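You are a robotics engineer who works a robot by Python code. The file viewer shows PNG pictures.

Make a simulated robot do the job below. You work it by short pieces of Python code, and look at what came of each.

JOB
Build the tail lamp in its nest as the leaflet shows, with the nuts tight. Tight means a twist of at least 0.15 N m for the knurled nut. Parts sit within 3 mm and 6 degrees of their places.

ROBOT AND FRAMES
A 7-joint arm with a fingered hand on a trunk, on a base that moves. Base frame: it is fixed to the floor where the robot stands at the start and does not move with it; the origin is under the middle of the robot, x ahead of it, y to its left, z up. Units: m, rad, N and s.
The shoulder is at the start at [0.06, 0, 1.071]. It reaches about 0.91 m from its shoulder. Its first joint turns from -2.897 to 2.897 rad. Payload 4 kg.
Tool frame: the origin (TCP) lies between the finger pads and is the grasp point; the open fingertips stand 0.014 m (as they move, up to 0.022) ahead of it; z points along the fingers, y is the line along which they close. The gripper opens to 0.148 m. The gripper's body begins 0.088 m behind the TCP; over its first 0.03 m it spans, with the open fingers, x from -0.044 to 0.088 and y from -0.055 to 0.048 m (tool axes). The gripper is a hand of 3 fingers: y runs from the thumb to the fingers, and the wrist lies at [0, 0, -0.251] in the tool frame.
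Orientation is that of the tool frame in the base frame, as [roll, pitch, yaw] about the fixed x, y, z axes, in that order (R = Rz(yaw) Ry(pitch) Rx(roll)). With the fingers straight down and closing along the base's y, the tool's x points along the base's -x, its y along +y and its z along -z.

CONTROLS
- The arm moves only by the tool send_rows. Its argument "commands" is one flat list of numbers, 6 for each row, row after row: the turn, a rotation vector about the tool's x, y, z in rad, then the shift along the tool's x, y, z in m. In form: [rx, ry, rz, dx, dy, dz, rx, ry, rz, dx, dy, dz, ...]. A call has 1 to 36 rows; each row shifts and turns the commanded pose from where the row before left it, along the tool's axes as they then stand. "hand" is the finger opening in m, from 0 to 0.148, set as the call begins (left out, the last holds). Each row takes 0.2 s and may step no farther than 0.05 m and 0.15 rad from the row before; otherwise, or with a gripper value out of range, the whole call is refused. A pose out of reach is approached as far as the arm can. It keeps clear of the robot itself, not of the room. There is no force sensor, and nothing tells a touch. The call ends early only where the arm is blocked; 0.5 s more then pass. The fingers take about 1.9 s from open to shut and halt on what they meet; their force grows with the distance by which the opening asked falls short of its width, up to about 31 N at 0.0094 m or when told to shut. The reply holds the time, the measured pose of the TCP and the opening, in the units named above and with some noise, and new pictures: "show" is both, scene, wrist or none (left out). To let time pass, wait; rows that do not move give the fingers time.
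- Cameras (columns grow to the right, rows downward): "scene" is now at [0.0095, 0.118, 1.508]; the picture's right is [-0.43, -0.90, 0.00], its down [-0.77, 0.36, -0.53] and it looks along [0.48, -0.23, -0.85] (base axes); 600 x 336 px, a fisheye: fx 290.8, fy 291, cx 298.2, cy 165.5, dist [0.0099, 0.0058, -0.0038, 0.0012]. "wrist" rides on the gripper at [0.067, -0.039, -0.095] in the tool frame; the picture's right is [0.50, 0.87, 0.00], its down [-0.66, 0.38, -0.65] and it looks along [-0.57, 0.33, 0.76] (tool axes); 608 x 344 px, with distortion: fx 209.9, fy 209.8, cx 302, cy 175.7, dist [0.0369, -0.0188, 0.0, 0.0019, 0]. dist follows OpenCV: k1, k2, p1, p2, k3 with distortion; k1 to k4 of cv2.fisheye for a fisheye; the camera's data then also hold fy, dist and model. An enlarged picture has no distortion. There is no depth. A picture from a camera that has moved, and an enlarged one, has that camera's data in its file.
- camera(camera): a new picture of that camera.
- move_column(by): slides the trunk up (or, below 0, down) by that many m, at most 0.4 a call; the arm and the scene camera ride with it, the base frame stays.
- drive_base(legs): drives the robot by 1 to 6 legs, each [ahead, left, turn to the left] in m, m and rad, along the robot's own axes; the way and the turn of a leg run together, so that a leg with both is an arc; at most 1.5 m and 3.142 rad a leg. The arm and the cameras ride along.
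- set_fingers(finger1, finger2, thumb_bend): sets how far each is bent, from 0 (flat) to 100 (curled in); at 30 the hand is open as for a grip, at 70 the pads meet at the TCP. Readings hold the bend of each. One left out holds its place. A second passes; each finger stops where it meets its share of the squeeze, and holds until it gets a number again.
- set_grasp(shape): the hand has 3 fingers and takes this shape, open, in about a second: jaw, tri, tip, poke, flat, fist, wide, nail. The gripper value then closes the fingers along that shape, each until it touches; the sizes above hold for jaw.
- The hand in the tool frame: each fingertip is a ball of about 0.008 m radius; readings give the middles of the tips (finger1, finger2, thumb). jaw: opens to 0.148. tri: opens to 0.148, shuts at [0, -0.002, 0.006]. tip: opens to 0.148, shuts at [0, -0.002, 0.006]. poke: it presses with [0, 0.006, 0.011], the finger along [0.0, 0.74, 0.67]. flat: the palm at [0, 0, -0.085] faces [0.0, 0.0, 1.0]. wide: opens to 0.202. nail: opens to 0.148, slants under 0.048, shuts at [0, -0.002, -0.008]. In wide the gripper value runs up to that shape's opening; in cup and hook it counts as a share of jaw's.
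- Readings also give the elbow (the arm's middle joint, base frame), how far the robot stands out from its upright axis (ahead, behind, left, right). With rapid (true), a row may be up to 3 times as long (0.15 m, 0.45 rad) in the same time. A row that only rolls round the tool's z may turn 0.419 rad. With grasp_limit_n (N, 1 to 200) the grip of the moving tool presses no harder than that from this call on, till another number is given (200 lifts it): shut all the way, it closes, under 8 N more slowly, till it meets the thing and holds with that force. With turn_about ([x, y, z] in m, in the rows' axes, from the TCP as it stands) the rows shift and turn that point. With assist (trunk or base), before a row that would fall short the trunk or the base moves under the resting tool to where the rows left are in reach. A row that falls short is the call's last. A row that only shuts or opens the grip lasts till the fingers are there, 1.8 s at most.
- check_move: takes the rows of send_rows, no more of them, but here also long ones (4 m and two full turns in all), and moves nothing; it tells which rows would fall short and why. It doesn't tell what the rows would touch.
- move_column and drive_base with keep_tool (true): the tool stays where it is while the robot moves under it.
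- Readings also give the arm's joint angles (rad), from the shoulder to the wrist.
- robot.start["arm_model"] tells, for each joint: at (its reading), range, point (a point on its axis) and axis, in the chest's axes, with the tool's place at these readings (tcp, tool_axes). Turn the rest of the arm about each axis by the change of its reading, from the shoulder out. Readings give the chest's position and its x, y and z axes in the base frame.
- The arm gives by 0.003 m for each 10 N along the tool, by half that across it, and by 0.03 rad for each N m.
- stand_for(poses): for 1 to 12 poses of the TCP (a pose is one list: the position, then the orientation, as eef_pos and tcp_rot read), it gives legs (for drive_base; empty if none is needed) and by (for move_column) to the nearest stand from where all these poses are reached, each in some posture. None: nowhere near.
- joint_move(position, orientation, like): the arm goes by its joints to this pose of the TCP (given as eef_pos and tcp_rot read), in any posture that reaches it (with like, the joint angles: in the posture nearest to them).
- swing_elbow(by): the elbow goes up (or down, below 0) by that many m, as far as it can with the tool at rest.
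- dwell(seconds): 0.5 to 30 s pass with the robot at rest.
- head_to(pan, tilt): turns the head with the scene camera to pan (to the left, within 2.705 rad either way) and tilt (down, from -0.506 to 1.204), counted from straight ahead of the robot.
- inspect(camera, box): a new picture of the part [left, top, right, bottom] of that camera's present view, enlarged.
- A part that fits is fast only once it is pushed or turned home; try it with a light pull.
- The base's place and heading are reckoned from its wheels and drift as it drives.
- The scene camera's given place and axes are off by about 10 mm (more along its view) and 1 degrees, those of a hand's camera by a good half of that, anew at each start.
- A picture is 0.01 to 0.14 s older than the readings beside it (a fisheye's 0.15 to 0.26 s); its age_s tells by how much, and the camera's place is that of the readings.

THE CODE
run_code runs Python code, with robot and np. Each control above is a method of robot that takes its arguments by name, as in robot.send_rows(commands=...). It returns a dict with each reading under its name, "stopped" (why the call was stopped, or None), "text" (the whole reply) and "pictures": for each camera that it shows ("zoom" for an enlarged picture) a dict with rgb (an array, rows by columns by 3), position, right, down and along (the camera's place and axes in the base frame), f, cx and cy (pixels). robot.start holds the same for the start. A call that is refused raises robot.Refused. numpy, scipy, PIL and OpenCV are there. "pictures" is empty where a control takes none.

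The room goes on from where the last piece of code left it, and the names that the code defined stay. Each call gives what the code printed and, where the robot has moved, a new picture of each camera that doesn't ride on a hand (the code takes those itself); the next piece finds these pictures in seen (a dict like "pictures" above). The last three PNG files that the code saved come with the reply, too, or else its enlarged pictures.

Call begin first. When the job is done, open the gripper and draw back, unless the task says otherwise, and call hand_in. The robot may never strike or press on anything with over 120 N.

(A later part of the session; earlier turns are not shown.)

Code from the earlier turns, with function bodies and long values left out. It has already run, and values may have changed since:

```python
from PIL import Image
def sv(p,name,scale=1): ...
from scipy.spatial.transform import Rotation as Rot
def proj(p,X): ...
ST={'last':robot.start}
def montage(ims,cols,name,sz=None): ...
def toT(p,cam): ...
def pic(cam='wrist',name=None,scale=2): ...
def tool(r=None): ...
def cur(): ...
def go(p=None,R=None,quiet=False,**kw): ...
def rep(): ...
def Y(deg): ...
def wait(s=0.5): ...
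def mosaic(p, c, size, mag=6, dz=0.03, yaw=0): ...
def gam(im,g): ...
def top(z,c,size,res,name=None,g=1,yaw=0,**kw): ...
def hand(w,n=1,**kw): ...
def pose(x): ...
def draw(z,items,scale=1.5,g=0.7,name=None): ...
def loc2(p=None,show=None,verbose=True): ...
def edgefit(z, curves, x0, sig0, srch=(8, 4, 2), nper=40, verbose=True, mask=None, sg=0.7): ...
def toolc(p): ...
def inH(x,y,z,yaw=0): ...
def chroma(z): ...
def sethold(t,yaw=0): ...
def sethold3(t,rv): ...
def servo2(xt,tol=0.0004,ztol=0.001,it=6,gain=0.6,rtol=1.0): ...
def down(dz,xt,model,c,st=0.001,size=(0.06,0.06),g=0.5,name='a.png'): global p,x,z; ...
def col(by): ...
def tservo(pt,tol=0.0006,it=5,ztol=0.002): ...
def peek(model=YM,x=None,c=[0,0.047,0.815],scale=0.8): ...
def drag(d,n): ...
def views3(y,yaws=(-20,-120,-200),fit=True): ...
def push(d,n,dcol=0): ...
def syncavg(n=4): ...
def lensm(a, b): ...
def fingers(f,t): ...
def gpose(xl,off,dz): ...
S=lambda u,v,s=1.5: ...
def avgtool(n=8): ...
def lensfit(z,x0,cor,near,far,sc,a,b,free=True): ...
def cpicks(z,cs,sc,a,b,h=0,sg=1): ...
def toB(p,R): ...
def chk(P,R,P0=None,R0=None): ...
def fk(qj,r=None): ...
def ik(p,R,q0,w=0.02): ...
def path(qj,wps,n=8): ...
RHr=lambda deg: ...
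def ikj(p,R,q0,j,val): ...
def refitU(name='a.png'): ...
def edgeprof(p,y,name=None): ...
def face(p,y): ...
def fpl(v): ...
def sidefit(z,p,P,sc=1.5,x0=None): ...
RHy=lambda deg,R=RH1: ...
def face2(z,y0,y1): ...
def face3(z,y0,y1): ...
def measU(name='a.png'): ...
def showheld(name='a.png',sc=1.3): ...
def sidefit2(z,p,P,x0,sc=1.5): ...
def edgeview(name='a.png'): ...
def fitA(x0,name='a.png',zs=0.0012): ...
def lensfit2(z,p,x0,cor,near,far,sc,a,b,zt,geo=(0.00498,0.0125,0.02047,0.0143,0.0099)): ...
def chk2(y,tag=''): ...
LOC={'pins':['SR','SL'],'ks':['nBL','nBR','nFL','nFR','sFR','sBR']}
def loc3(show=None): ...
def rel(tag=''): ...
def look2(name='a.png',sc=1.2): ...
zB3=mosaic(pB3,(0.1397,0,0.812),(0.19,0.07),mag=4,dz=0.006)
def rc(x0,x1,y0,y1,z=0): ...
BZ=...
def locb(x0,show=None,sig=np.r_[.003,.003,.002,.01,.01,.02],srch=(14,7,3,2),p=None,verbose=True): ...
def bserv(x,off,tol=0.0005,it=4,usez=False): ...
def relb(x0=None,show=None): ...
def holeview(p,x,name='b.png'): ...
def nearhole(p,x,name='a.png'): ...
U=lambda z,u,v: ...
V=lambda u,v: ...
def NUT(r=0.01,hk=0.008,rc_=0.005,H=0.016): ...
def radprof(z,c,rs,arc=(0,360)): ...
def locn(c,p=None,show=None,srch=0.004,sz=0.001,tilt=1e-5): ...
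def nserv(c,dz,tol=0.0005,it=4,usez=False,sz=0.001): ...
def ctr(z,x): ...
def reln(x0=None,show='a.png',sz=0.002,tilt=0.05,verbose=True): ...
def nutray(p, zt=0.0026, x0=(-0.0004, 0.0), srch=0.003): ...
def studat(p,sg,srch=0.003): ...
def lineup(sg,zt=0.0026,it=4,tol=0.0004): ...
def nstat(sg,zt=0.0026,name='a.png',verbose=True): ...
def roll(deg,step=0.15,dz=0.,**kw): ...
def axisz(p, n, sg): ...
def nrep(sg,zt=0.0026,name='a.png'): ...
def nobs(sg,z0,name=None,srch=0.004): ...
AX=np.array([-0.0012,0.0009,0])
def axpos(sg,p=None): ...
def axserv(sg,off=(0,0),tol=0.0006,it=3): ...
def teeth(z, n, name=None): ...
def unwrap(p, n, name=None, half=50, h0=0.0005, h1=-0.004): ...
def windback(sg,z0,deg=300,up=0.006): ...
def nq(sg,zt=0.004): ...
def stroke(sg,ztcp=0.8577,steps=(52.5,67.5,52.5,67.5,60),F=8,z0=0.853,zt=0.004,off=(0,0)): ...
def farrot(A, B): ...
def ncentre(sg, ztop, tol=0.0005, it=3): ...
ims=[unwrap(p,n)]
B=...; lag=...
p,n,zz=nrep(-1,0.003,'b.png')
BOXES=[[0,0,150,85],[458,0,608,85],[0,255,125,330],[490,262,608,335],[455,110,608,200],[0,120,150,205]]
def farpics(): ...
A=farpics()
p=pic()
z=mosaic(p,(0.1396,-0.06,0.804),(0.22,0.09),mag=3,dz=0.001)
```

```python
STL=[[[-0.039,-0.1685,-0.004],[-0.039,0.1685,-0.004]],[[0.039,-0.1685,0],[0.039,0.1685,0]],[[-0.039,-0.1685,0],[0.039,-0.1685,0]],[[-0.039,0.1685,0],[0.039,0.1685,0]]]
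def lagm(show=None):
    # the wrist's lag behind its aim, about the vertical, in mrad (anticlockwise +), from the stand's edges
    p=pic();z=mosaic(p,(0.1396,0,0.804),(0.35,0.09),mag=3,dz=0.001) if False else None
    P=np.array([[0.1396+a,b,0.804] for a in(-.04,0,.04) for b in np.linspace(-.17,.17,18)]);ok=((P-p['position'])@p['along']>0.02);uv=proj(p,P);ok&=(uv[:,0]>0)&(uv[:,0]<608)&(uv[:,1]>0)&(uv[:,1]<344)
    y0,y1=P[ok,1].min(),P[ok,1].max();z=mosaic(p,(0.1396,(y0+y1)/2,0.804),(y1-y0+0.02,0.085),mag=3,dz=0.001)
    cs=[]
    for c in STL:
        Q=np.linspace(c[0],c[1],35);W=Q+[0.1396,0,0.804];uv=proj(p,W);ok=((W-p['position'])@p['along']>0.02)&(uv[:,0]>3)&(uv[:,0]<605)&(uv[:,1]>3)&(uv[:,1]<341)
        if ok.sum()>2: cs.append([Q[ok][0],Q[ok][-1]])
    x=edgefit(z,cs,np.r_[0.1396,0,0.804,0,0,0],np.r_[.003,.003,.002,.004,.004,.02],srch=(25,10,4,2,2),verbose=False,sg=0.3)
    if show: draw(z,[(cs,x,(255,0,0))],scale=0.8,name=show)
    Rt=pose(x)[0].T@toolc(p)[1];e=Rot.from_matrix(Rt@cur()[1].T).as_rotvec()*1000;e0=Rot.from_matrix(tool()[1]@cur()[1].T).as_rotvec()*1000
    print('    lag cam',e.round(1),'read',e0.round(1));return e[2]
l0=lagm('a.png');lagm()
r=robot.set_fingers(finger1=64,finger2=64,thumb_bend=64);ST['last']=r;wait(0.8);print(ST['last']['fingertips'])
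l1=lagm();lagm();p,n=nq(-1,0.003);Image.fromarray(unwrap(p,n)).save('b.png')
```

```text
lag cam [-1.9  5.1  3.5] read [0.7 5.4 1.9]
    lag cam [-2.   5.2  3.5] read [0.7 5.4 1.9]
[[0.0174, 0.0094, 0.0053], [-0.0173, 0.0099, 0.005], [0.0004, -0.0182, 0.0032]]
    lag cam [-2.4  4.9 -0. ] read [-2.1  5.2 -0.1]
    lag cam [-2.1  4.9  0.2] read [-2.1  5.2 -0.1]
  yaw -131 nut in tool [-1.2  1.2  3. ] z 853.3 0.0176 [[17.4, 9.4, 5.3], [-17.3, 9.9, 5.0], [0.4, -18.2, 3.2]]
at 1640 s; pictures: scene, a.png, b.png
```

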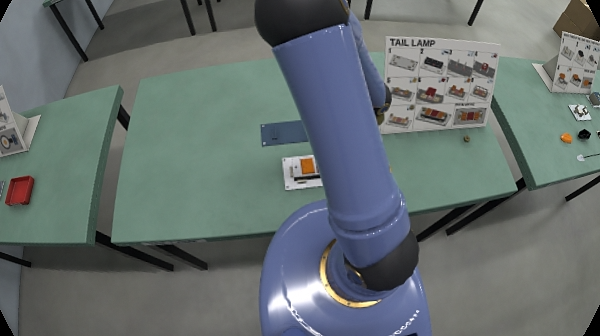

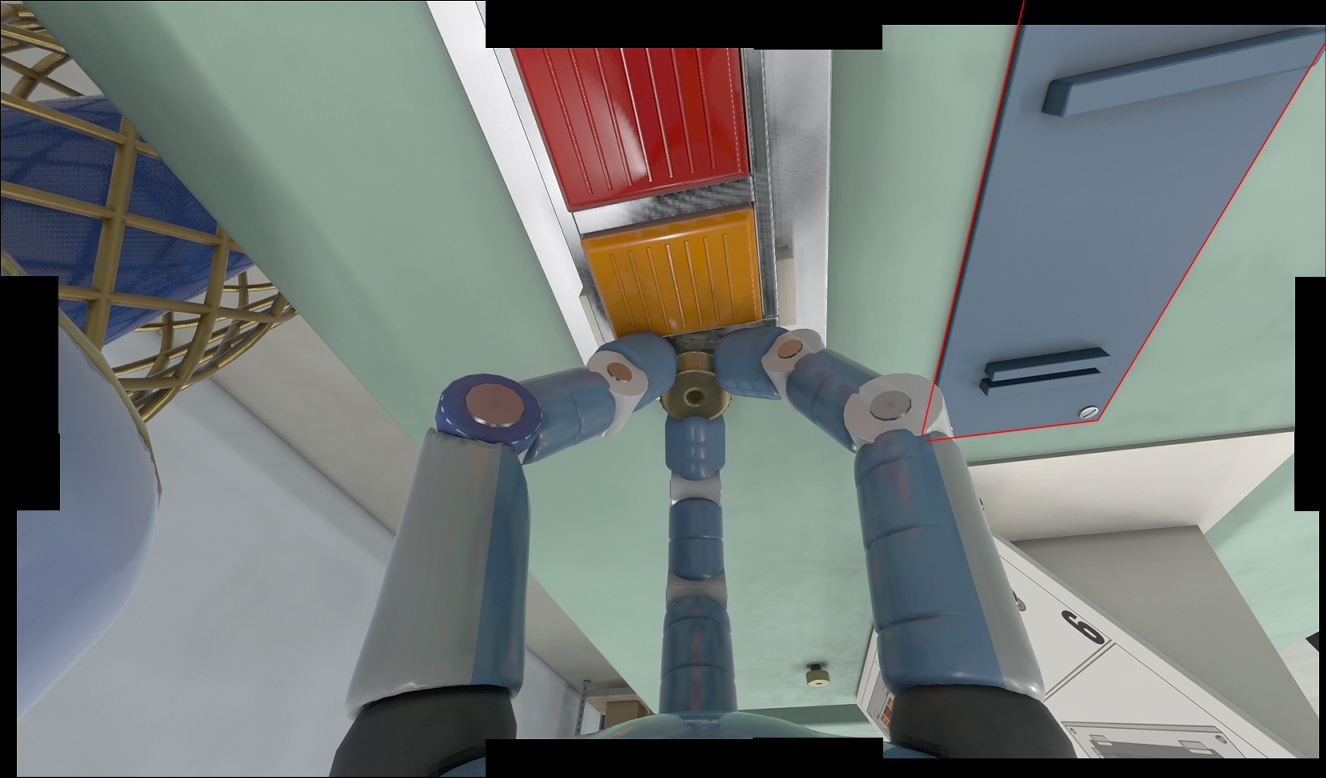

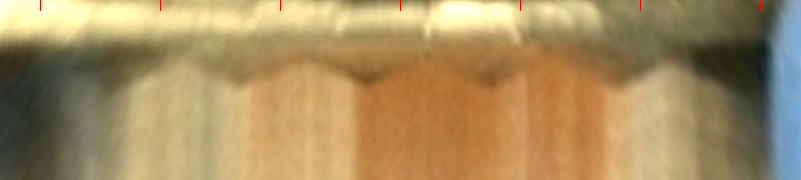

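```python
def yawnow(): Rt=cur()[1];return np.degrees(np.arctan2(-Rt[1,0],-Rt[0,0]))
def lagq():
    import io,contextlib
    with contextlib.redirect_stdout(io.StringIO()): l=lagm()
    return l
def twist(sg,y0,steps,F,up=0.004,zt=0.003):
    col(up);hand(0.0235,n=2);d=(yawnow()-y0-3+180)%360-180;roll(d,step=0.1);roll(3,step=0.04);lb=lagq()
    col(-up);p,n=nq(sg,zt);ims=[unwrap(p,n)];print('free lag %.1f'%lb)
    hand(0.016,n=2,grasp_limit_n=F);hand(0.0,n=3,grasp_limit_n=F);wait(0.6);p,n=nq(sg,zt);ims.append(unwrap(p,n));print('gripped lag %.1f'%lagq())
    for d in steps:
        roll(d,step=0.04);l=lagq();print('lag %.1f'%l,end='');p,n=nq(sg,zt);ims.append(unwrap(p,n))
        if l-lb>12: break
    r=robot.set_fingers(finger1=64,finger2=64,thumb_bend=64);ST['last']=r;wait(0.8);l2=lagq();print('released lag %.1f, spring-back %.1f mrad = %.2f N m'%(l2,l-l2,(l-l2)/30))
    p,n=nq(sg,zt);ims.append(unwrap(p,n));Image.fromarray(np.vstack(ims)).save('a.png');return p
p=twist(-1,-112,(4,4,4,4,4,4),25);sv(p,'w.png',2)
```

```text
yaw -112 nut in tool [-0.8  2.5  3. ] z 853.3 0.0226 [[15.8, 10.1, 6.4], [-17.2, 10.1, 5.3], [-0.1, -19.8, 6.1]]
free lag 1.0
  yaw -112 nut in tool [-1.2  2.4  3. ] z 852.7 0.0201 [[12.9, 7.7, 5.0], [-12.7, 7.1, 4.0], [0.0, -15.1, 5.2]]
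gripped lag 1.8
lag -0.4  yaw -116 nut in tool [-0.7  2.3  3. ] z 852.8 0.0199 [[14.7, 7.8, 4.9], [-11.7, 8.3, 5.4], [0.0, -15.1, 5.2]]
lag -0.2  yaw -120 nut in tool [-0.6  3.   3. ] z 852.2 0.0195 [[14.7, 7.8, 4.9], [-11.9, 8.0, 4.6], [-0.2, -13.5, 4.2]]
lag 4.1  yaw -124 nut in tool [-0.5  3.1  3. ] z 852.6 0.0202 [[15.2, 7.1, 3.9], [-11.9, 8.0, 4.6], [-0.2, -13.5, 4.2]]
lag 3.7  yaw -128 nut in tool [-0.8  3.   3. ] z 852.1 0.0199 [[15.2, 7.1, 3.9], [-11.9, 8.0, 4.6], [-0.2, -13.5, 4.2]]
lag 4.7  yaw -132 nut in tool [-1.   2.8  3. ] z 852.1 0.0199 [[14.4, 8.0, 5.3], [-12.3, 7.3, 3.5], [-0.2, -13.5, 4.2]]
lag 5.2  yaw -136 nut in tool [-0.8  2.8  3. ] z 854.7 0.02 [[14.4, 8.0, 5.3], [-12.3, 7.3, 3.5], [-0.2, -13.5, 4.2]]
released lag 0.9, spring-back 4.3 mrad = 0.14 N m
  yaw -136 nut in tool [-0.2  2.6  3. ] z 853.8 0.016 [[17.8, 10.1, 4.7], [-16.7, 10.5, 3.6], [0.2, -15.1, 4.3]]
at 1659 s; pictures: scene, a.png, w.png
```

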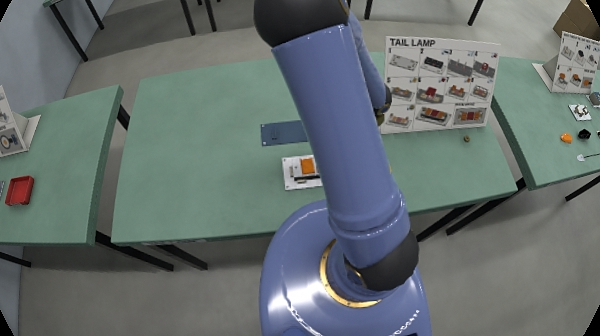

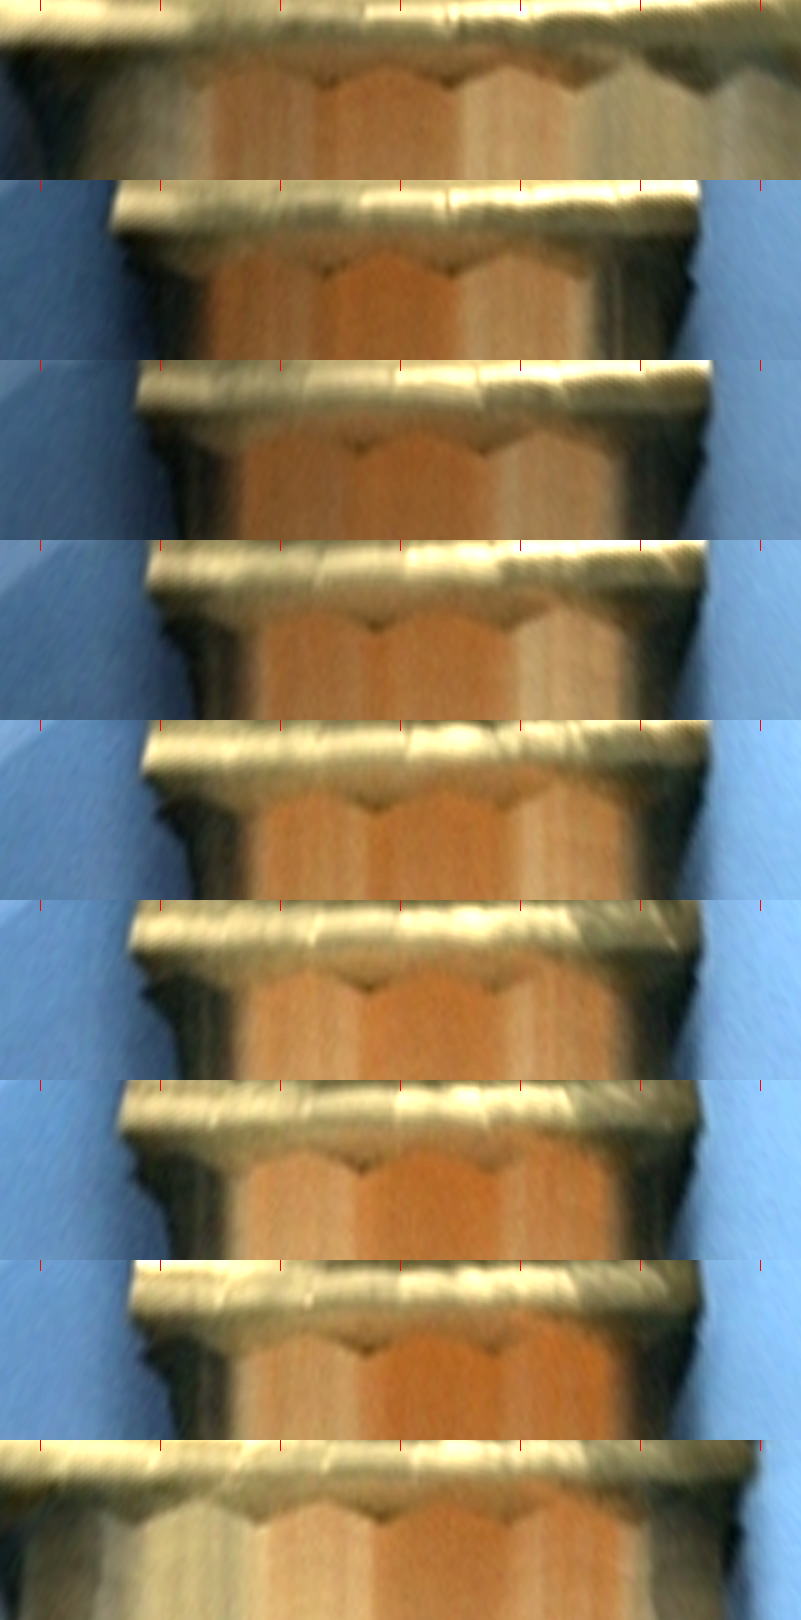

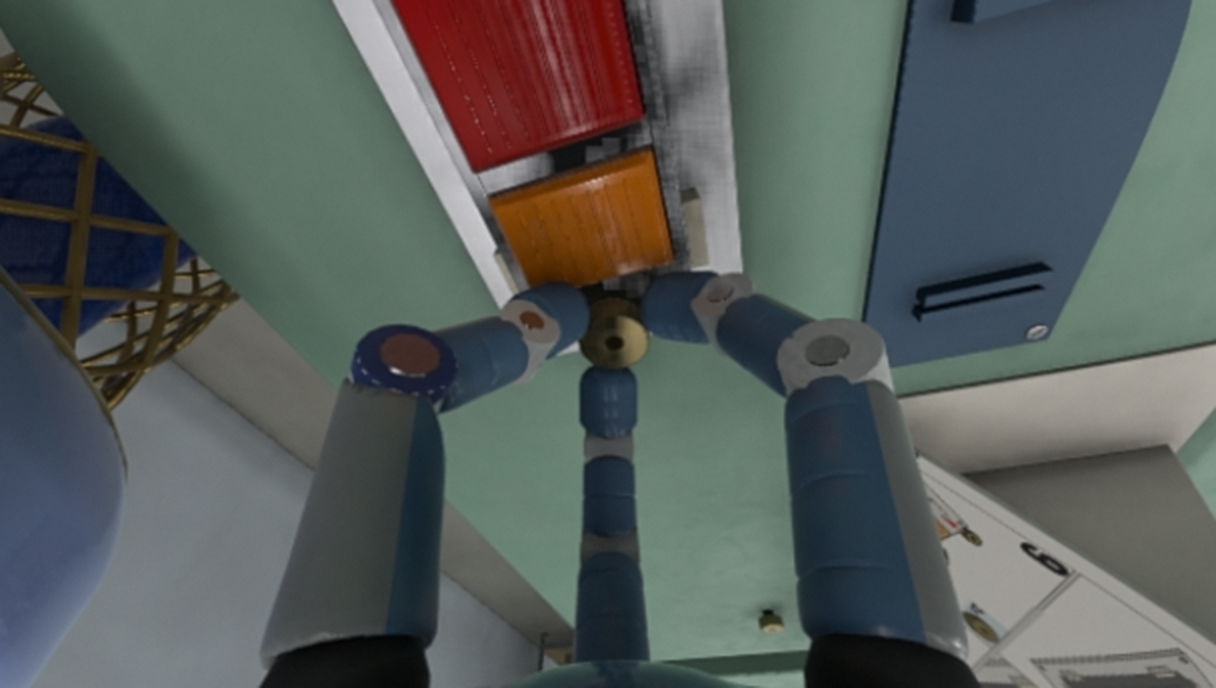

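```python
def tcentre(zt,tol=0.0007,it=3):
    # centre the roll axis on the nut from its place in the tool; zt is the nut's depth in the tool
    for i in range(it+1):
        p=pic();z,n,s=nutray(p,zt,x0=(-0.001,0.001),srch=0.004);pt,Rt=toolc(p);d=n-(pt+Rt@AX);d[2]=0;print('  off',(d*1000).round(2),'z %.1f'%(pt[2]*1000))
        if np.linalg.norm(d)<tol or i==it: break
        go(cur()[0]+d*0.65,quiet=True);wait(0.6)
col(0.004);hand(0.0235,n=2);wait(0.5);roll(-24,step=0.1);print(ST['last']['fingertips']);rep()
zs=[tool()[0][2]]
tcentre(tool()[0][2]-0.8513);rep()
```

```text
[[0.0174, 0.0096, 0.0059], [-0.0171, 0.0105, 0.0062], [-0.0002, -0.0203, 0.0061]]
t 1663.8 T [-0.0017 -0.0797  0.8563] err [ 0.3 -2.  -1.7] rot [-2.  3. -5.] w 0.0245 bend [64.0, 64.0, 63.0] j7 -0.761
  off [ 0.94 -0.05  0.  ] z 856.5
  off [ 0.94 -0.05  0.  ] z 856.5
  off [-0.32  1.    0.  ] z 858.7
  off [0.65 0.63 0.  ] z 858.2
t 1667.0 T [-0.0016 -0.0794  0.8564] err [-0.7 -2.2 -1.6] rot [-2.  3. -5.] w 0.0245 bend [64.0, 64.0, 63.0] j7 -0.756
at 1667 s; pictures: scene, 6287_zoom.png, 6291_zoom.png, 6295_zoom.png
```

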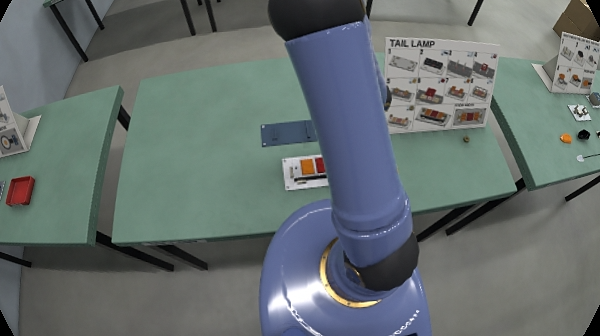

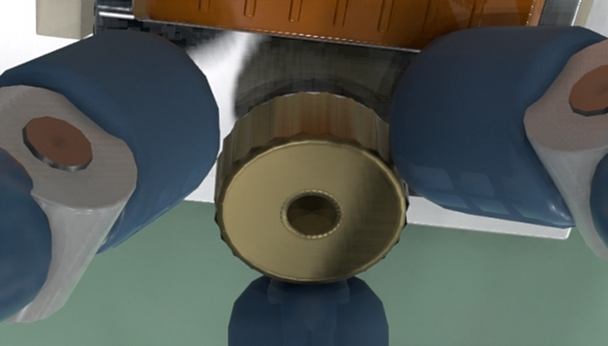

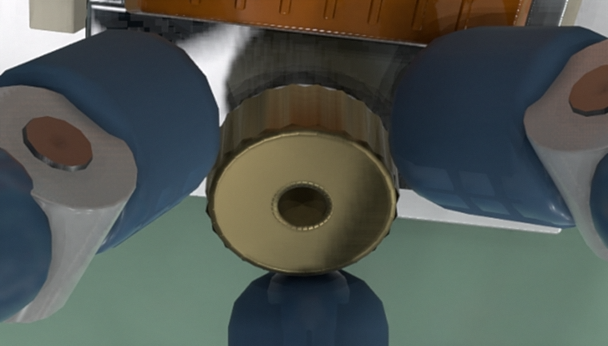

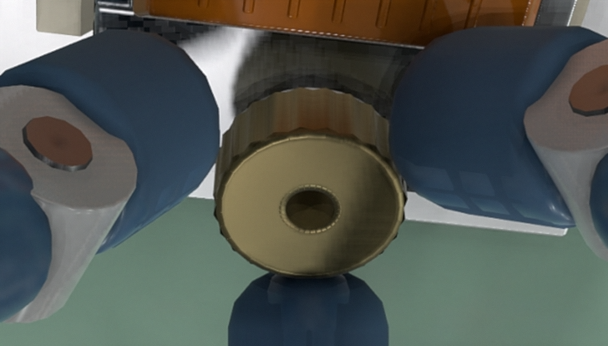

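```python
def twist(sg,y0,steps,F,up=0.003,zt=0.003,lim=11):
    # begins and ends with the hand open and raised by up
    d=(yawnow()-y0-3+180)%360-180;roll(d,step=0.1);roll(3,step=0.04);lb=lagq()
    col(-up);p,n=nq(sg,zt);print('free lag %.1f'%lb)
    hand(0.016,n=2,grasp_limit_n=F);hand(0.0,n=3,grasp_limit_n=F);wait(0.6);p,n=nq(sg,zt);ims=[unwrap(p,n)];print('gripped lag %.1f'%lagq())
    for d in steps:
        roll(d,step=0.04);l=lagq();print('lag %.1f'%l,end='');p,n=nq(sg,zt);ims.append(unwrap(p,n))
        if l-lb>lim: break
    r=robot.set_fingers(finger1=64,finger2=64,thumb_bend=64);ST['last']=r;wait(0.8);l2=lagq();print('released lag %.1f, spring-back %.1f mrad = %.2f N m'%(l2,l-l2,(l-l2)/30))
    p,n=nq(sg,zt);ims.append(unwrap(p,n));col(up);hand(0.0235,n=2);wait(0.5);print('raised lag %.1f'%lagq());return np.vstack(ims)
i1=twist(-1,-110,(8,4,4,4,4),25);i2=twist(-1,-110,(8,4,4,4,4),25)
Image.fromarray(np.hstack([i1,i2])).save('a.png')
```

```text
yaw -110 nut in tool [-0.5  0.3  3. ] z 855.9 0.0243 [[17.4, 9.6, 5.9], [-17.1, 10.5, 6.2], [-0.2, -20.3, 6.1]]
free lag -1.2
  yaw -110 nut in tool [-1.3 -0.1  3. ] z 855.6 0.021 [[12.6, 8.1, 4.6], [-12.2, 8.5, 4.5], [0.0, -16.5, 5.1]]
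gripped lag -2.2
lag -1.8  yaw -118 nut in tool [-0.7 -0.6  3. ] z 853.9 0.0212 [[13.3, 6.1, 4.0], [-10.4, 7.9, 4.0], [0.0, -16.5, 5.1]]
lag -0.1  yaw -122 nut in tool [-0.6 -0.7  3. ] z 854.4 0.0218 [[13.3, 6.1, 4.0], [-10.4, 7.9, 4.0], [0.0, -16.5, 5.1]]
lag 0.4  yaw -126 nut in tool [-0.9 -0.8  3. ] z 854.3 0.0219 [[13.6, 6.5, 4.0], [-11.6, 7.1, 4.2], [-0.5, -17.3, 5.0]]
lag 1.9  yaw -130 nut in tool [-1.  -0.5  3. ] z 854.5 0.0219 [[12.6, 7.4, 3.7], [-11.6, 7.1, 4.2], [-0.7, -16.2, 3.2]]
lag -1.1  yaw -134 nut in tool [-1.  -0.5  3. ] z 854.2 0.0219 [[12.6, 7.4, 3.7], [-11.6, 7.1, 4.2], [-0.7, -16.2, 3.2]]
released lag -5.6, spring-back 4.5 mrad = 0.15 N m
  yaw -134 nut in tool [0.6 0.  3. ] z 855.6 0.0218 [[17.2, 9.7, 4.0], [-18.1, 10.1, 3.7], [-0.6, -23.3, 3.8]]
raised lag -5.2
  yaw -110 nut in tool [0.3 1.1 3. ] z 854.6 0.0238 [[17.2, 9.7, 6.5], [-16.8, 9.4, 6.4], [0.0, -19.0, 6.1]]
free lag -0.5
  yaw -110 nut in tool [-0.6  1.7  3. ] z 854.2 0.0211 [[13.9, 7.3, 4.3], [-13.1, 6.9, 4.7], [0.1, -15.5, 4.7]]
gripped lag -0.7
lag 4.3  yaw -118 nut in tool [-0.9  1.8  3. ] z 854.7 0.0208 [[14.0, 5.8, 4.2], [-12.4, 9.0, 3.7], [-0.6, -13.9, 3.5]]
lag 0.1  yaw -122 nut in tool [-1.1  1.7  3. ] z 855.2 0.0204 [[14.0, 5.8, 4.2], [-12.8, 9.9, 3.7], [-0.6, -13.9, 3.5]]
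lag 3.9  yaw -126 nut in tool [-1.   1.6  3. ] z 854.8 0.0204 [[13.8, 7.4, 3.2], [-12.8, 9.9, 3.7], [-0.6, -13.9, 3.5]]
lag 3.0  yaw -130 nut in tool [-1.8  1.6  3. ] z 855.4 0.0205 [[12.7, 8.6, 4.1], [-13.6, 8.2, 4.8], [-0.6, -13.9, 3.5]]
lag 4.1  yaw -134 nut in tool [-2.2  1.6  3. ] z 854.4 0.0204 [[11.5, 8.1, 3.6], [-13.6, 8.2, 4.8], [-0.6, -13.9, 3.5]]
released lag -1.8, spring-back 6.0 mrad = 0.20 N m
  yaw -134 nut in tool [-0.8 -0.1  3. ] z 855.6 0.02 [[17.1, 9.5, 6.7], [-16.9, 8.5, 6.0], [0.0, -21.6, 4.6]]
raised lag -2.2
at 1704 s; pictures: scene, a.png
```

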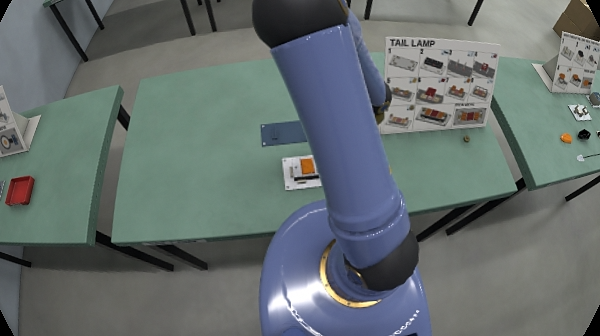

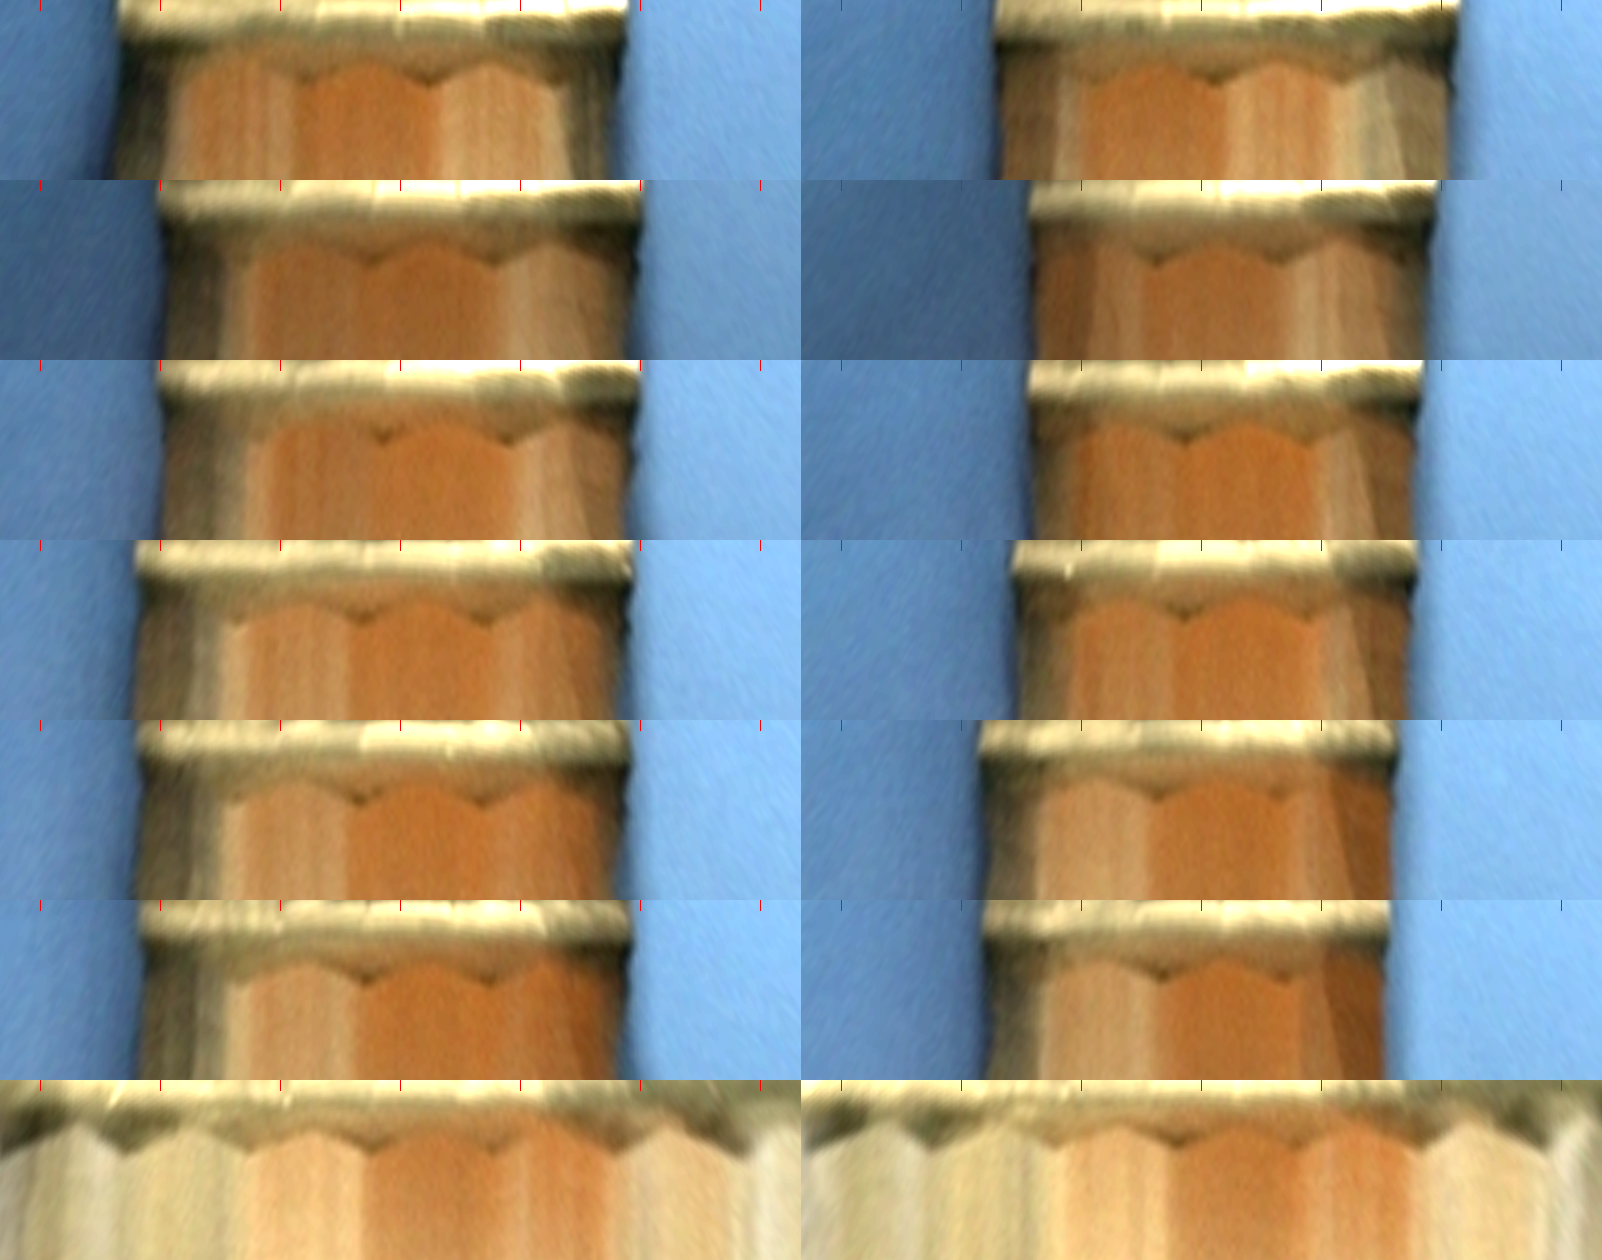

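```python
i1=twist(-1,-110,(10,6,4,4),25);i2=twist(-1,-110,(10,6,4,4),25)
Image.fromarray(np.hstack([i1,i2])).save('a.png')
```

```text
yaw -110 nut in tool [-0.8  0.2  3. ] z 856.0 0.0251 [[17.1, 9.5, 6.7], [-17.5, 10.3, 5.8], [0.1, -20.1, 4.6]]
free lag -0.4
  yaw -110 nut in tool [-0.5 -0.7  3. ] z 855.3 0.0232 [[12.6, 6.9, 3.6], [-12.9, 8.1, 4.8], [0.6, -17.6, 3.7]]
gripped lag 0.7
lag -1.7  yaw -120 nut in tool [-0.3  0.3  3. ] z 855.4 0.0226 [[13.4, 5.5, 4.3], [-12.8, 6.9, 3.7], [0.0, -16.3, 3.8]]
lag 0.8  yaw -126 nut in tool [-0.6  0.4  3. ] z 855.5 0.0226 [[13.4, 5.5, 4.3], [-12.5, 8.5, 3.6], [0.0, -16.3, 3.8]]
lag 2.6  yaw -130 nut in tool [-2.3  0.3  3. ] z 854.9 0.0228 [[11.8, 4.6, 3.5], [-14.2, 9.2, 4.7], [0.0, -15.5, 3.7]]
lag 5.0  yaw -134 nut in tool [-2.8  0.4  3. ] z 855.4 0.0231 [[12.2, 5.8, 3.2], [-14.2, 9.2, 4.7], [-0.3, -15.1, 3.5]]
released lag -0.2, spring-back 5.3 mrad = 0.18 N m
  yaw -134 nut in tool [ 0.5 -0.2  3. ] z 857.3 0.018 [[18.5, 9.1, 2.1], [-15.9, 8.8, 5.2], [0.9, -17.7, 6.4]]
raised lag 0.7
  yaw -110 nut in tool [-0.7 -0.9  3. ] z 855.9 0.023 [[17.1, 10.0, 6.6], [-17.6, 8.6, 5.9], [0.1, -19.0, 6.3]]
free lag 0.4
  yaw -110 nut in tool [-0.6  0.2  3. ] z 855.5 0.0215 [[12.6, 7.8, 4.2], [-14.3, 8.3, 5.3], [0.6, -16.4, 4.2]]
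gripped lag 0.9
lag 4.0  yaw -120 nut in tool [0.4 1.1 3. ] z 855.7 0.0216 [[14.5, 7.2, 4.0], [-12.1, 6.9, 3.6], [0.6, -15.6, 3.8]]
lag 1.1  yaw -126 nut in tool [0.3 1.5 3. ] z 855.8 0.0217 [[14.9, 6.4, 4.1], [-12.1, 7.9, 4.7], [0.6, -15.6, 3.8]]
lag -2.5  yaw -130 nut in tool [-2.2  1.4  3. ] z 855.3 0.021 [[11.4, 5.8, 2.8], [-13.7, 8.9, 4.7], [-0.8, -14.0, 4.7]]
lag 1.7  yaw -134 nut in tool [-2.5  1.3  3. ] z 855.3 0.0211 [[11.4, 5.8, 2.8], [-13.7, 8.9, 4.7], [-0.8, -14.0, 4.7]]
released lag -2.1, spring-back 3.8 mrad = 0.13 N m
  yaw -134 nut in tool [-0.1  0.8  3. ] z 855.5 0.0207 [[17.0, 9.6, 4.7], [-17.3, 10.5, 6.3], [-0.4, -19.7, 4.6]]
raised lag -2.5
at 1740 s; pictures: scene, a.png
```

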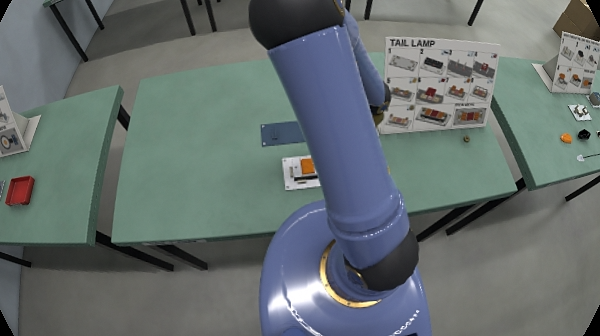

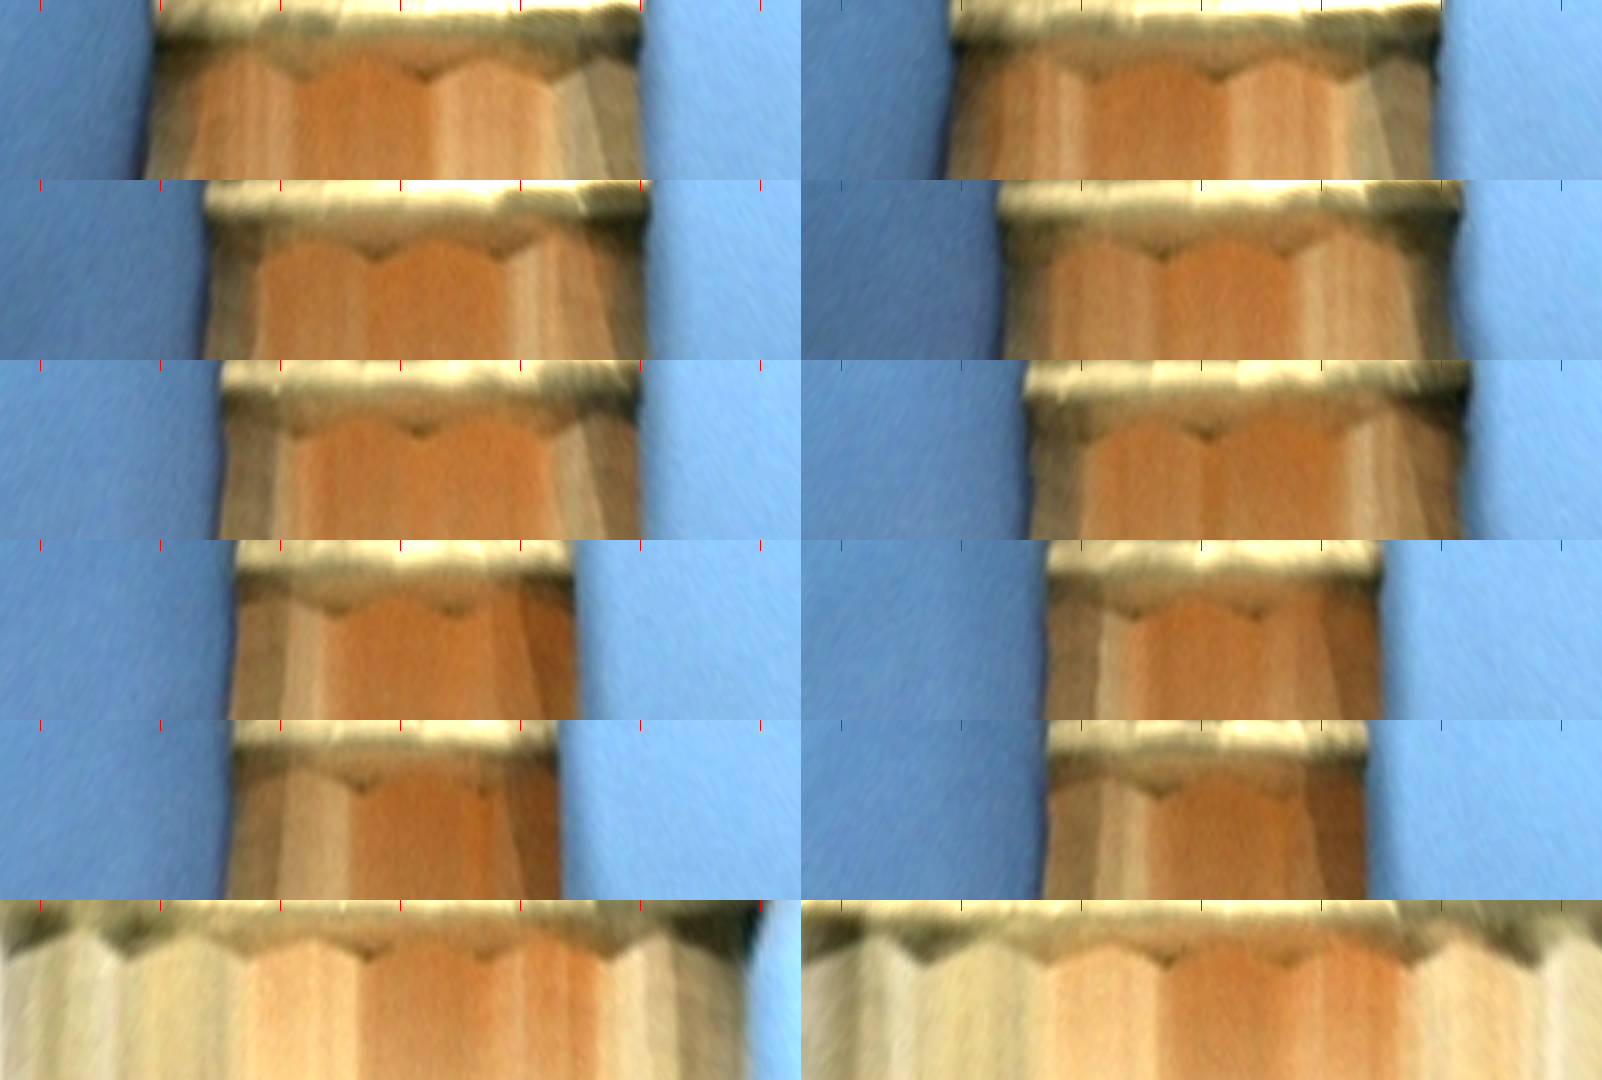

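```python
roll(-24,step=0.1);tcentre(tool()[0][2]-0.8513,it=2);rep()
i1=twist(-1,-110,(8,4,4,4),31,up=0.0055,zt=0.0015)
Image.fromarray(i1).save('a.png');rep()
```

```text
off [-0.66 -0.25  0.  ] z 858.6
  off [0.13 0.22 0.  ] z 858.7
t 1742.7 T [-0.0011 -0.0778  0.8594] err [ 0.4 -0.5  1.4] rot [-3.  1. -5.] w 0.0225 bend [63.0, 64.0, 64.0] j7 -0.796
  yaw -110 nut in tool [-0.4  0.5  1.5] z 854.1 0.0227 [[16.2, 10.5, 5.5], [-17.3, 10.5, 6.3], [0.4, -19.5, 5.3]]
free lag -0.5
  yaw -110 nut in tool [-0.5  0.9  1.5] z 852.5 0.0201 [[12.9, 7.5, 3.7], [-13.9, 7.3, 4.3], [-0.8, -15.7, 5.2]]
gripped lag -1.0
lag 0.9  yaw -118 nut in tool [-0.2  2.1  1.5] z 852.5 0.0211 [[14.1, 6.9, 3.7], [-12.0, 7.9, 4.4], [-0.8, -13.9, 3.7]]
lag 2.1  yaw -122 nut in tool [0.  2.4 1.5] z 852.9 0.0212 [[14.7, 6.9, 3.7], [-10.9, 9.6, 3.4], [-0.8, -13.9, 3.7]]
lag 0.4  yaw -126 nut in tool [-0.1  2.4  1.5] z 852.7 0.0212 [[14.4, 8.5, 4.4], [-12.0, 8.1, 4.2], [-0.8, -13.9, 3.7]]
lag 0.5  yaw -130 nut in tool [-0.4  2.2  1.5] z 852.2 0.0212 [[14.4, 8.5, 4.4], [-12.0, 8.1, 4.2], [-0.8, -13.9, 3.7]]
released lag -5.5, spring-back 6.0 mrad = 0.20 N m
  yaw -130 nut in tool [-1.   1.6  1.5] z 853.7 0.0158 [[16.3, 10.7, 5.1], [-17.3, 10.6, 3.9], [-0.1, -15.0, 5.3]]
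raised lag -6.0
t 1759.4 T [ 0.0007 -0.0793  0.8571] err [ 2.1 -2.  -0.9] rot [-3.  1. -6.] w 0.0227 bend [64.0, 64.0, 64.0] j7 -0.496
at 1759 s; pictures: scene, a.png
```

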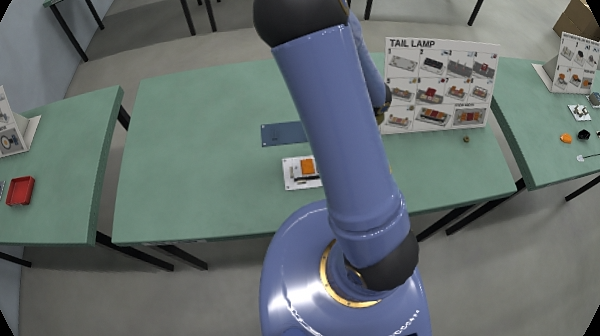

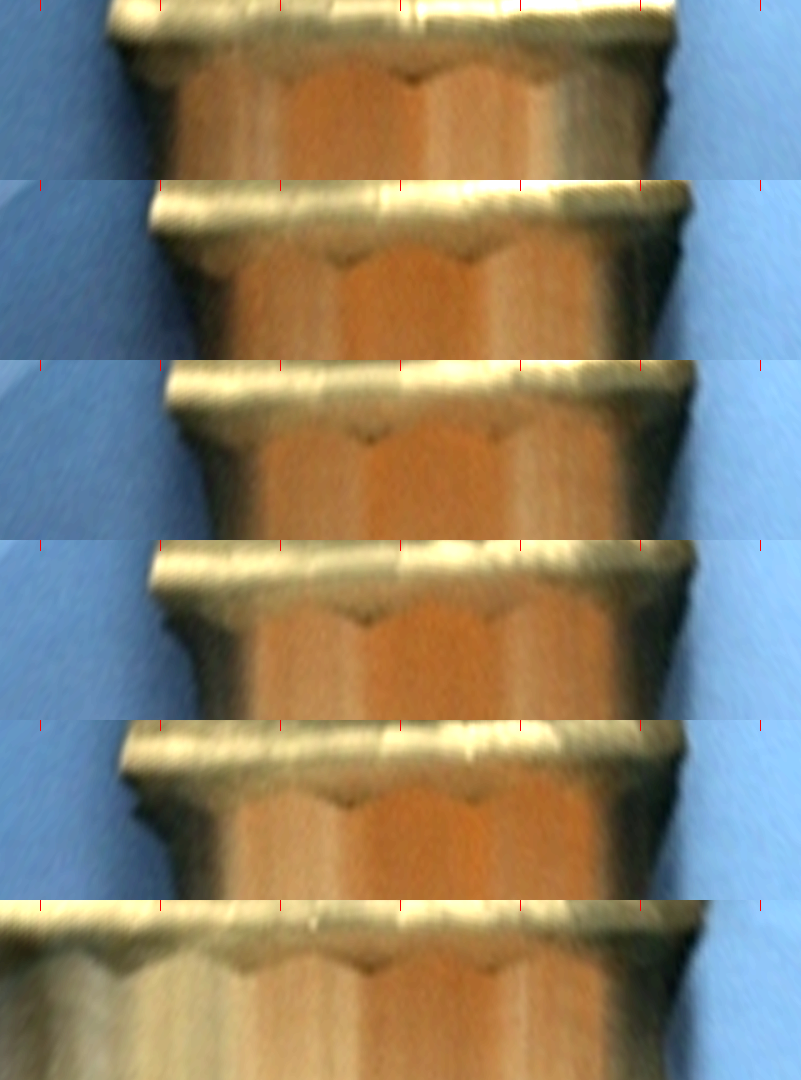

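```python
ims=[]
for k in range(2):
    roll((yawnow()+110+180)%360-180,step=0.1);tcentre(tool()[0][2]-0.8513,it=2)
    ims.append(twist(-1,-108,(10,4,4,4),31,up=0.0055,zt=0.0015))
Image.fromarray(np.hstack(ims)).save('a.png');rep()
```

```text
off [-0.82 -0.35  0.  ] z 858.4
  off [0.28 0.3  0.  ] z 858.1
  yaw -108 nut in tool [-0.6  0.5  1.5] z 852.4 0.0228 [[13.9, 9.1, 4.8], [-16.4, 10.5, 5.8], [-0.5, -19.3, 6.1]]
free lag -0.6
  yaw -108 nut in tool [-2.2  0.5  1.5] z 852.0 0.0216 [[11.7, 8.1, 4.1], [-12.9, 7.8, 3.2], [-0.3, -16.2, 5.0]]
gripped lag -2.1
lag 0.5  yaw -118 nut in tool [-1.6  0.3  1.5] z 852.5 0.0213 [[13.4, 6.2, 3.8], [-10.5, 9.4, 3.8], [-0.3, -16.2, 5.0]]
lag 6.2  yaw -122 nut in tool [-1.6  0.1  1.5] z 852.9 0.0217 [[13.4, 6.2, 3.8], [-10.5, 9.4, 3.8], [0.1, -16.0, 3.7]]
lag 5.9  yaw -125 nut in tool [-1.8  0.   1.5] z 852.5 0.0216 [[12.1, 6.2, 4.7], [-11.9, 8.2, 4.5], [0.3, -16.5, 4.9]]
lag 3.2  yaw -130 nut in tool [-2.1 -0.1  1.5] z 852.3 0.0217 [[12.1, 6.2, 4.7], [-13.0, 6.6, 4.7], [0.3, -16.5, 4.9]]
released lag -3.9, spring-back 7.1 mrad = 0.24 N m
  yaw -130 nut in tool [ 0.8 -0.1  1.5] z 854.0 0.0193 [[17.9, 11.2, 2.3], [-18.0, 10.2, 4.4], [-0.6, -17.5, 6.7]]
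raised lag -4.1
  off [-0.86  1.46  0.  ] z 856.8
  off [-0.51  0.08  0.  ] z 858.3
  yaw -108 nut in tool [-0.6  0.6  1.5] z 852.0 0.0235 [[15.1, 9.4, 4.6], [-17.3, 9.0, 5.1], [-0.3, -19.9, 6.1]]
free lag -0.7
  yaw -108 nut in tool [-3.   1.3  1.5] z 850.5 0.0223 [[12.0, 6.8, 3.8], [-13.8, 7.5, 5.0], [0.2, -14.8, 3.5]]
gripped lag -1.2
lag 1.0  yaw -118 nut in tool [-2.9  1.8  1.5] z 850.7 0.0224 [[13.0, 5.8, 4.0], [-12.7, 8.9, 4.4], [0.2, -14.8, 3.5]]
lag 2.8  yaw -122 nut in tool [-0.1  0.7  1.5] z 852.9 0.0208 [[-4.9, 12.9, -2.3], [-11.6, 5.9, 3.5], [-0.1, -17.0, 5.0]]
lag -2.7  yaw -126 nut in tool [-1.3  3.9  1.5] z 855.3 0.0 [[-12.8, 4.2, -5.8], [-6.9, -8.6, 1.4], [-0.3, -6.0, 5.0]]
lag 0.7  yaw -130 nut in tool [-3.1 -0.3  1.5] z 853.6 0.0 [[-15.8, 1.7, -5.4], [-8.0, -12.4, 0.6], [-0.7, -4.4, 5.3]]
released lag -1.4, spring-back 2.1 mrad = 0.07 N m
  yaw -130 nut in tool [-3.   1.   1.5] z 854.4 0.0054 [[1.1, -1.2, -4.6], [-16.1, 8.8, 6.4], [-0.5, -18.9, 5.1]]
raised lag 0.0
t 1799.7 T [-0.0018 -0.0777  0.8562] err [ 0.7 -1.1 -1.8] rot [-1.  0.  1.] w 0.023 bend [64.0, 63.0, 64.0] j7 -0.503
at 1800 s; pictures: scene, a.png
```

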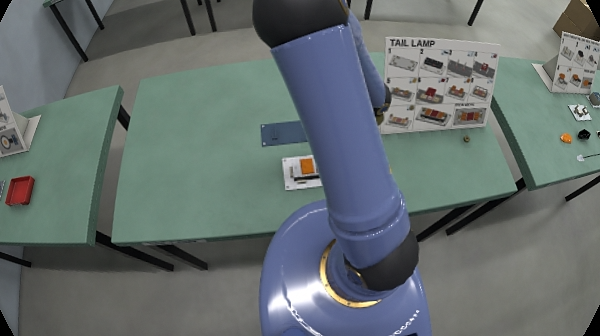

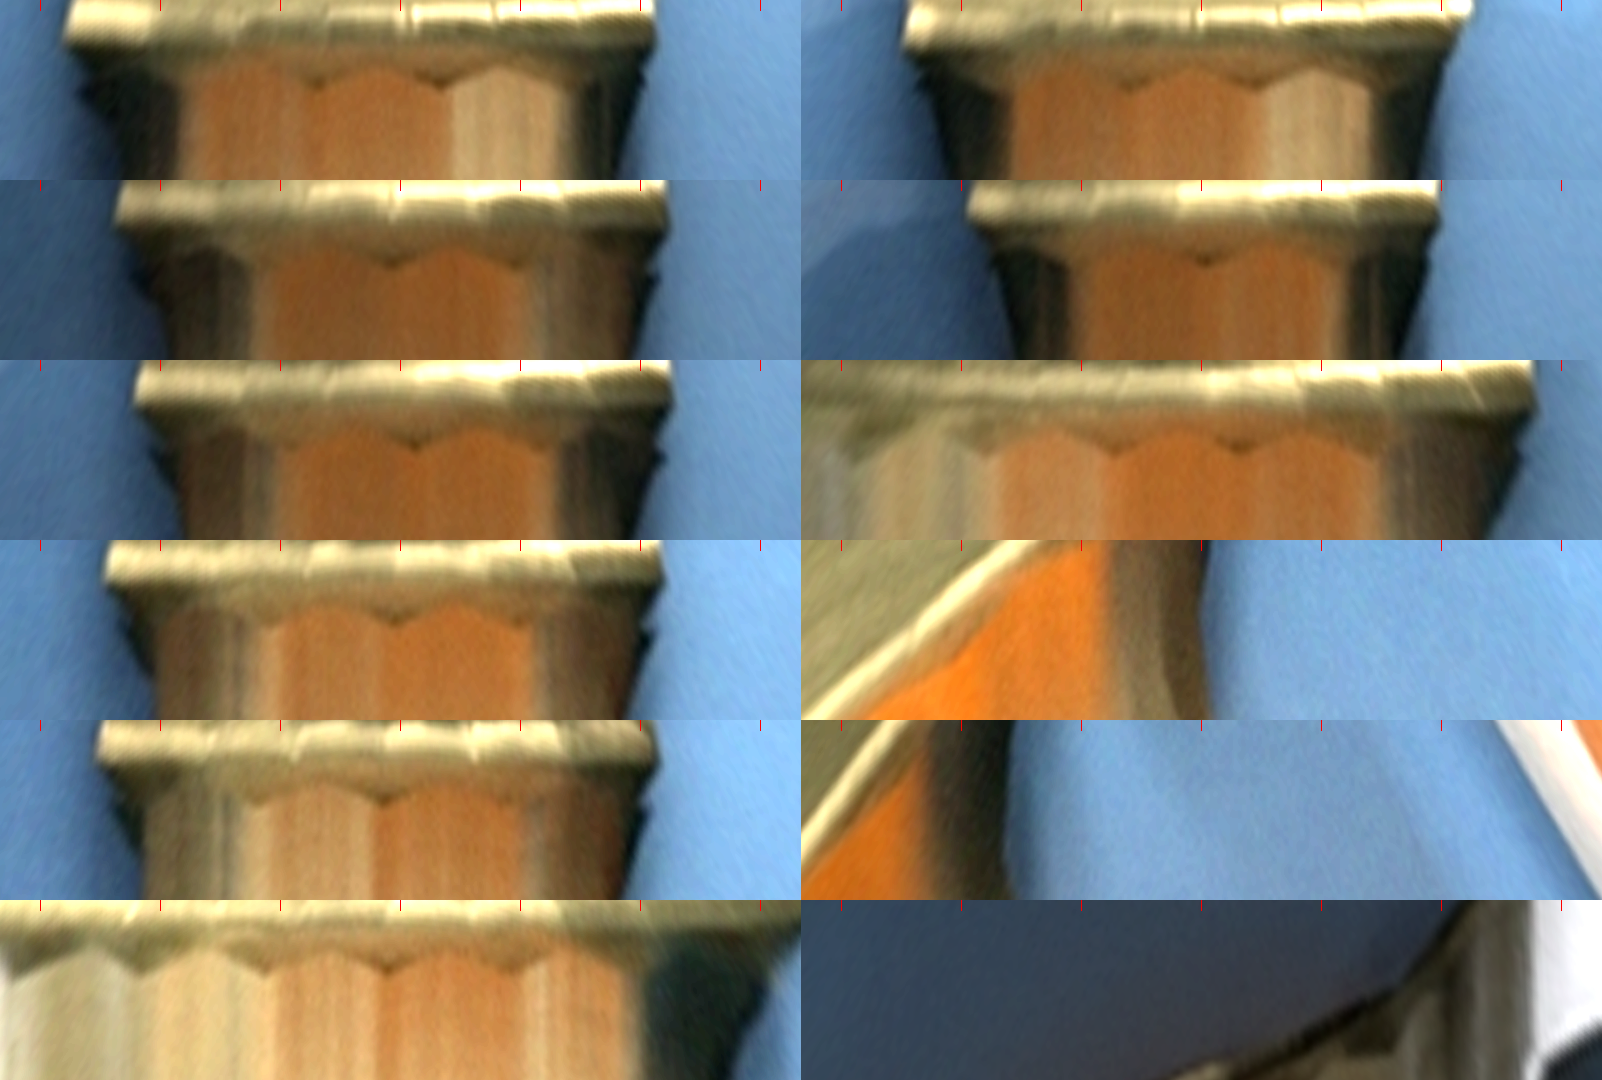

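```python
print(ST['last']['fingertips']);col(0.018);hand(0.06,n=3,grasp_limit_n=8);print(ST['last']['trunk travel left (down, up)'])
go(cur()[0]+[0,0,0.01],quiet=True);go((-0.02,-0.02,0.885),Y(-30),hand=0.148);wait()
LOC['pins']=['SL'];p=loc2();z1=mosaic(p,(0,0,0.822),(0.21,0.07),mag=5,dz=0.03)
XB=edgefit(z1,BZ[:1],np.r_[-0.0004,-0.0004,0.835,0,0,0],np.r_[.002,.002,.002,.02,.02,.02],srch=(10,4,2))
Image.fromarray(gam(z1['rgb'],0.7)).save('a.png');sv(p,'w.png',2)
```

```text
[[0.0171, 0.0101, 0.0059], [-0.0174, 0.0096, 0.006], [0.0005, -0.0197, 0.006]]
[-0.575, 0.015]
t 1806.3 T [-0.0191 -0.021   0.8843] err [ 0.9 -1.  -0.7] rot [-2.  1. -7.] w 0.1477 bend [30.0, 30.0, 30.0] j7 -1.689
  marks ['nFR', 'SL'] corr [-0.1 -1.1 -3.3 -1.5 -0.1  0.4] res [0.04 0.02]
edge fit [ -2.31   0.14 836.58] [-0.49  0.36 -0.01] n 473 med 0.27 in 0.96
at 1807 s; pictures: scene, a.png, w.png
```

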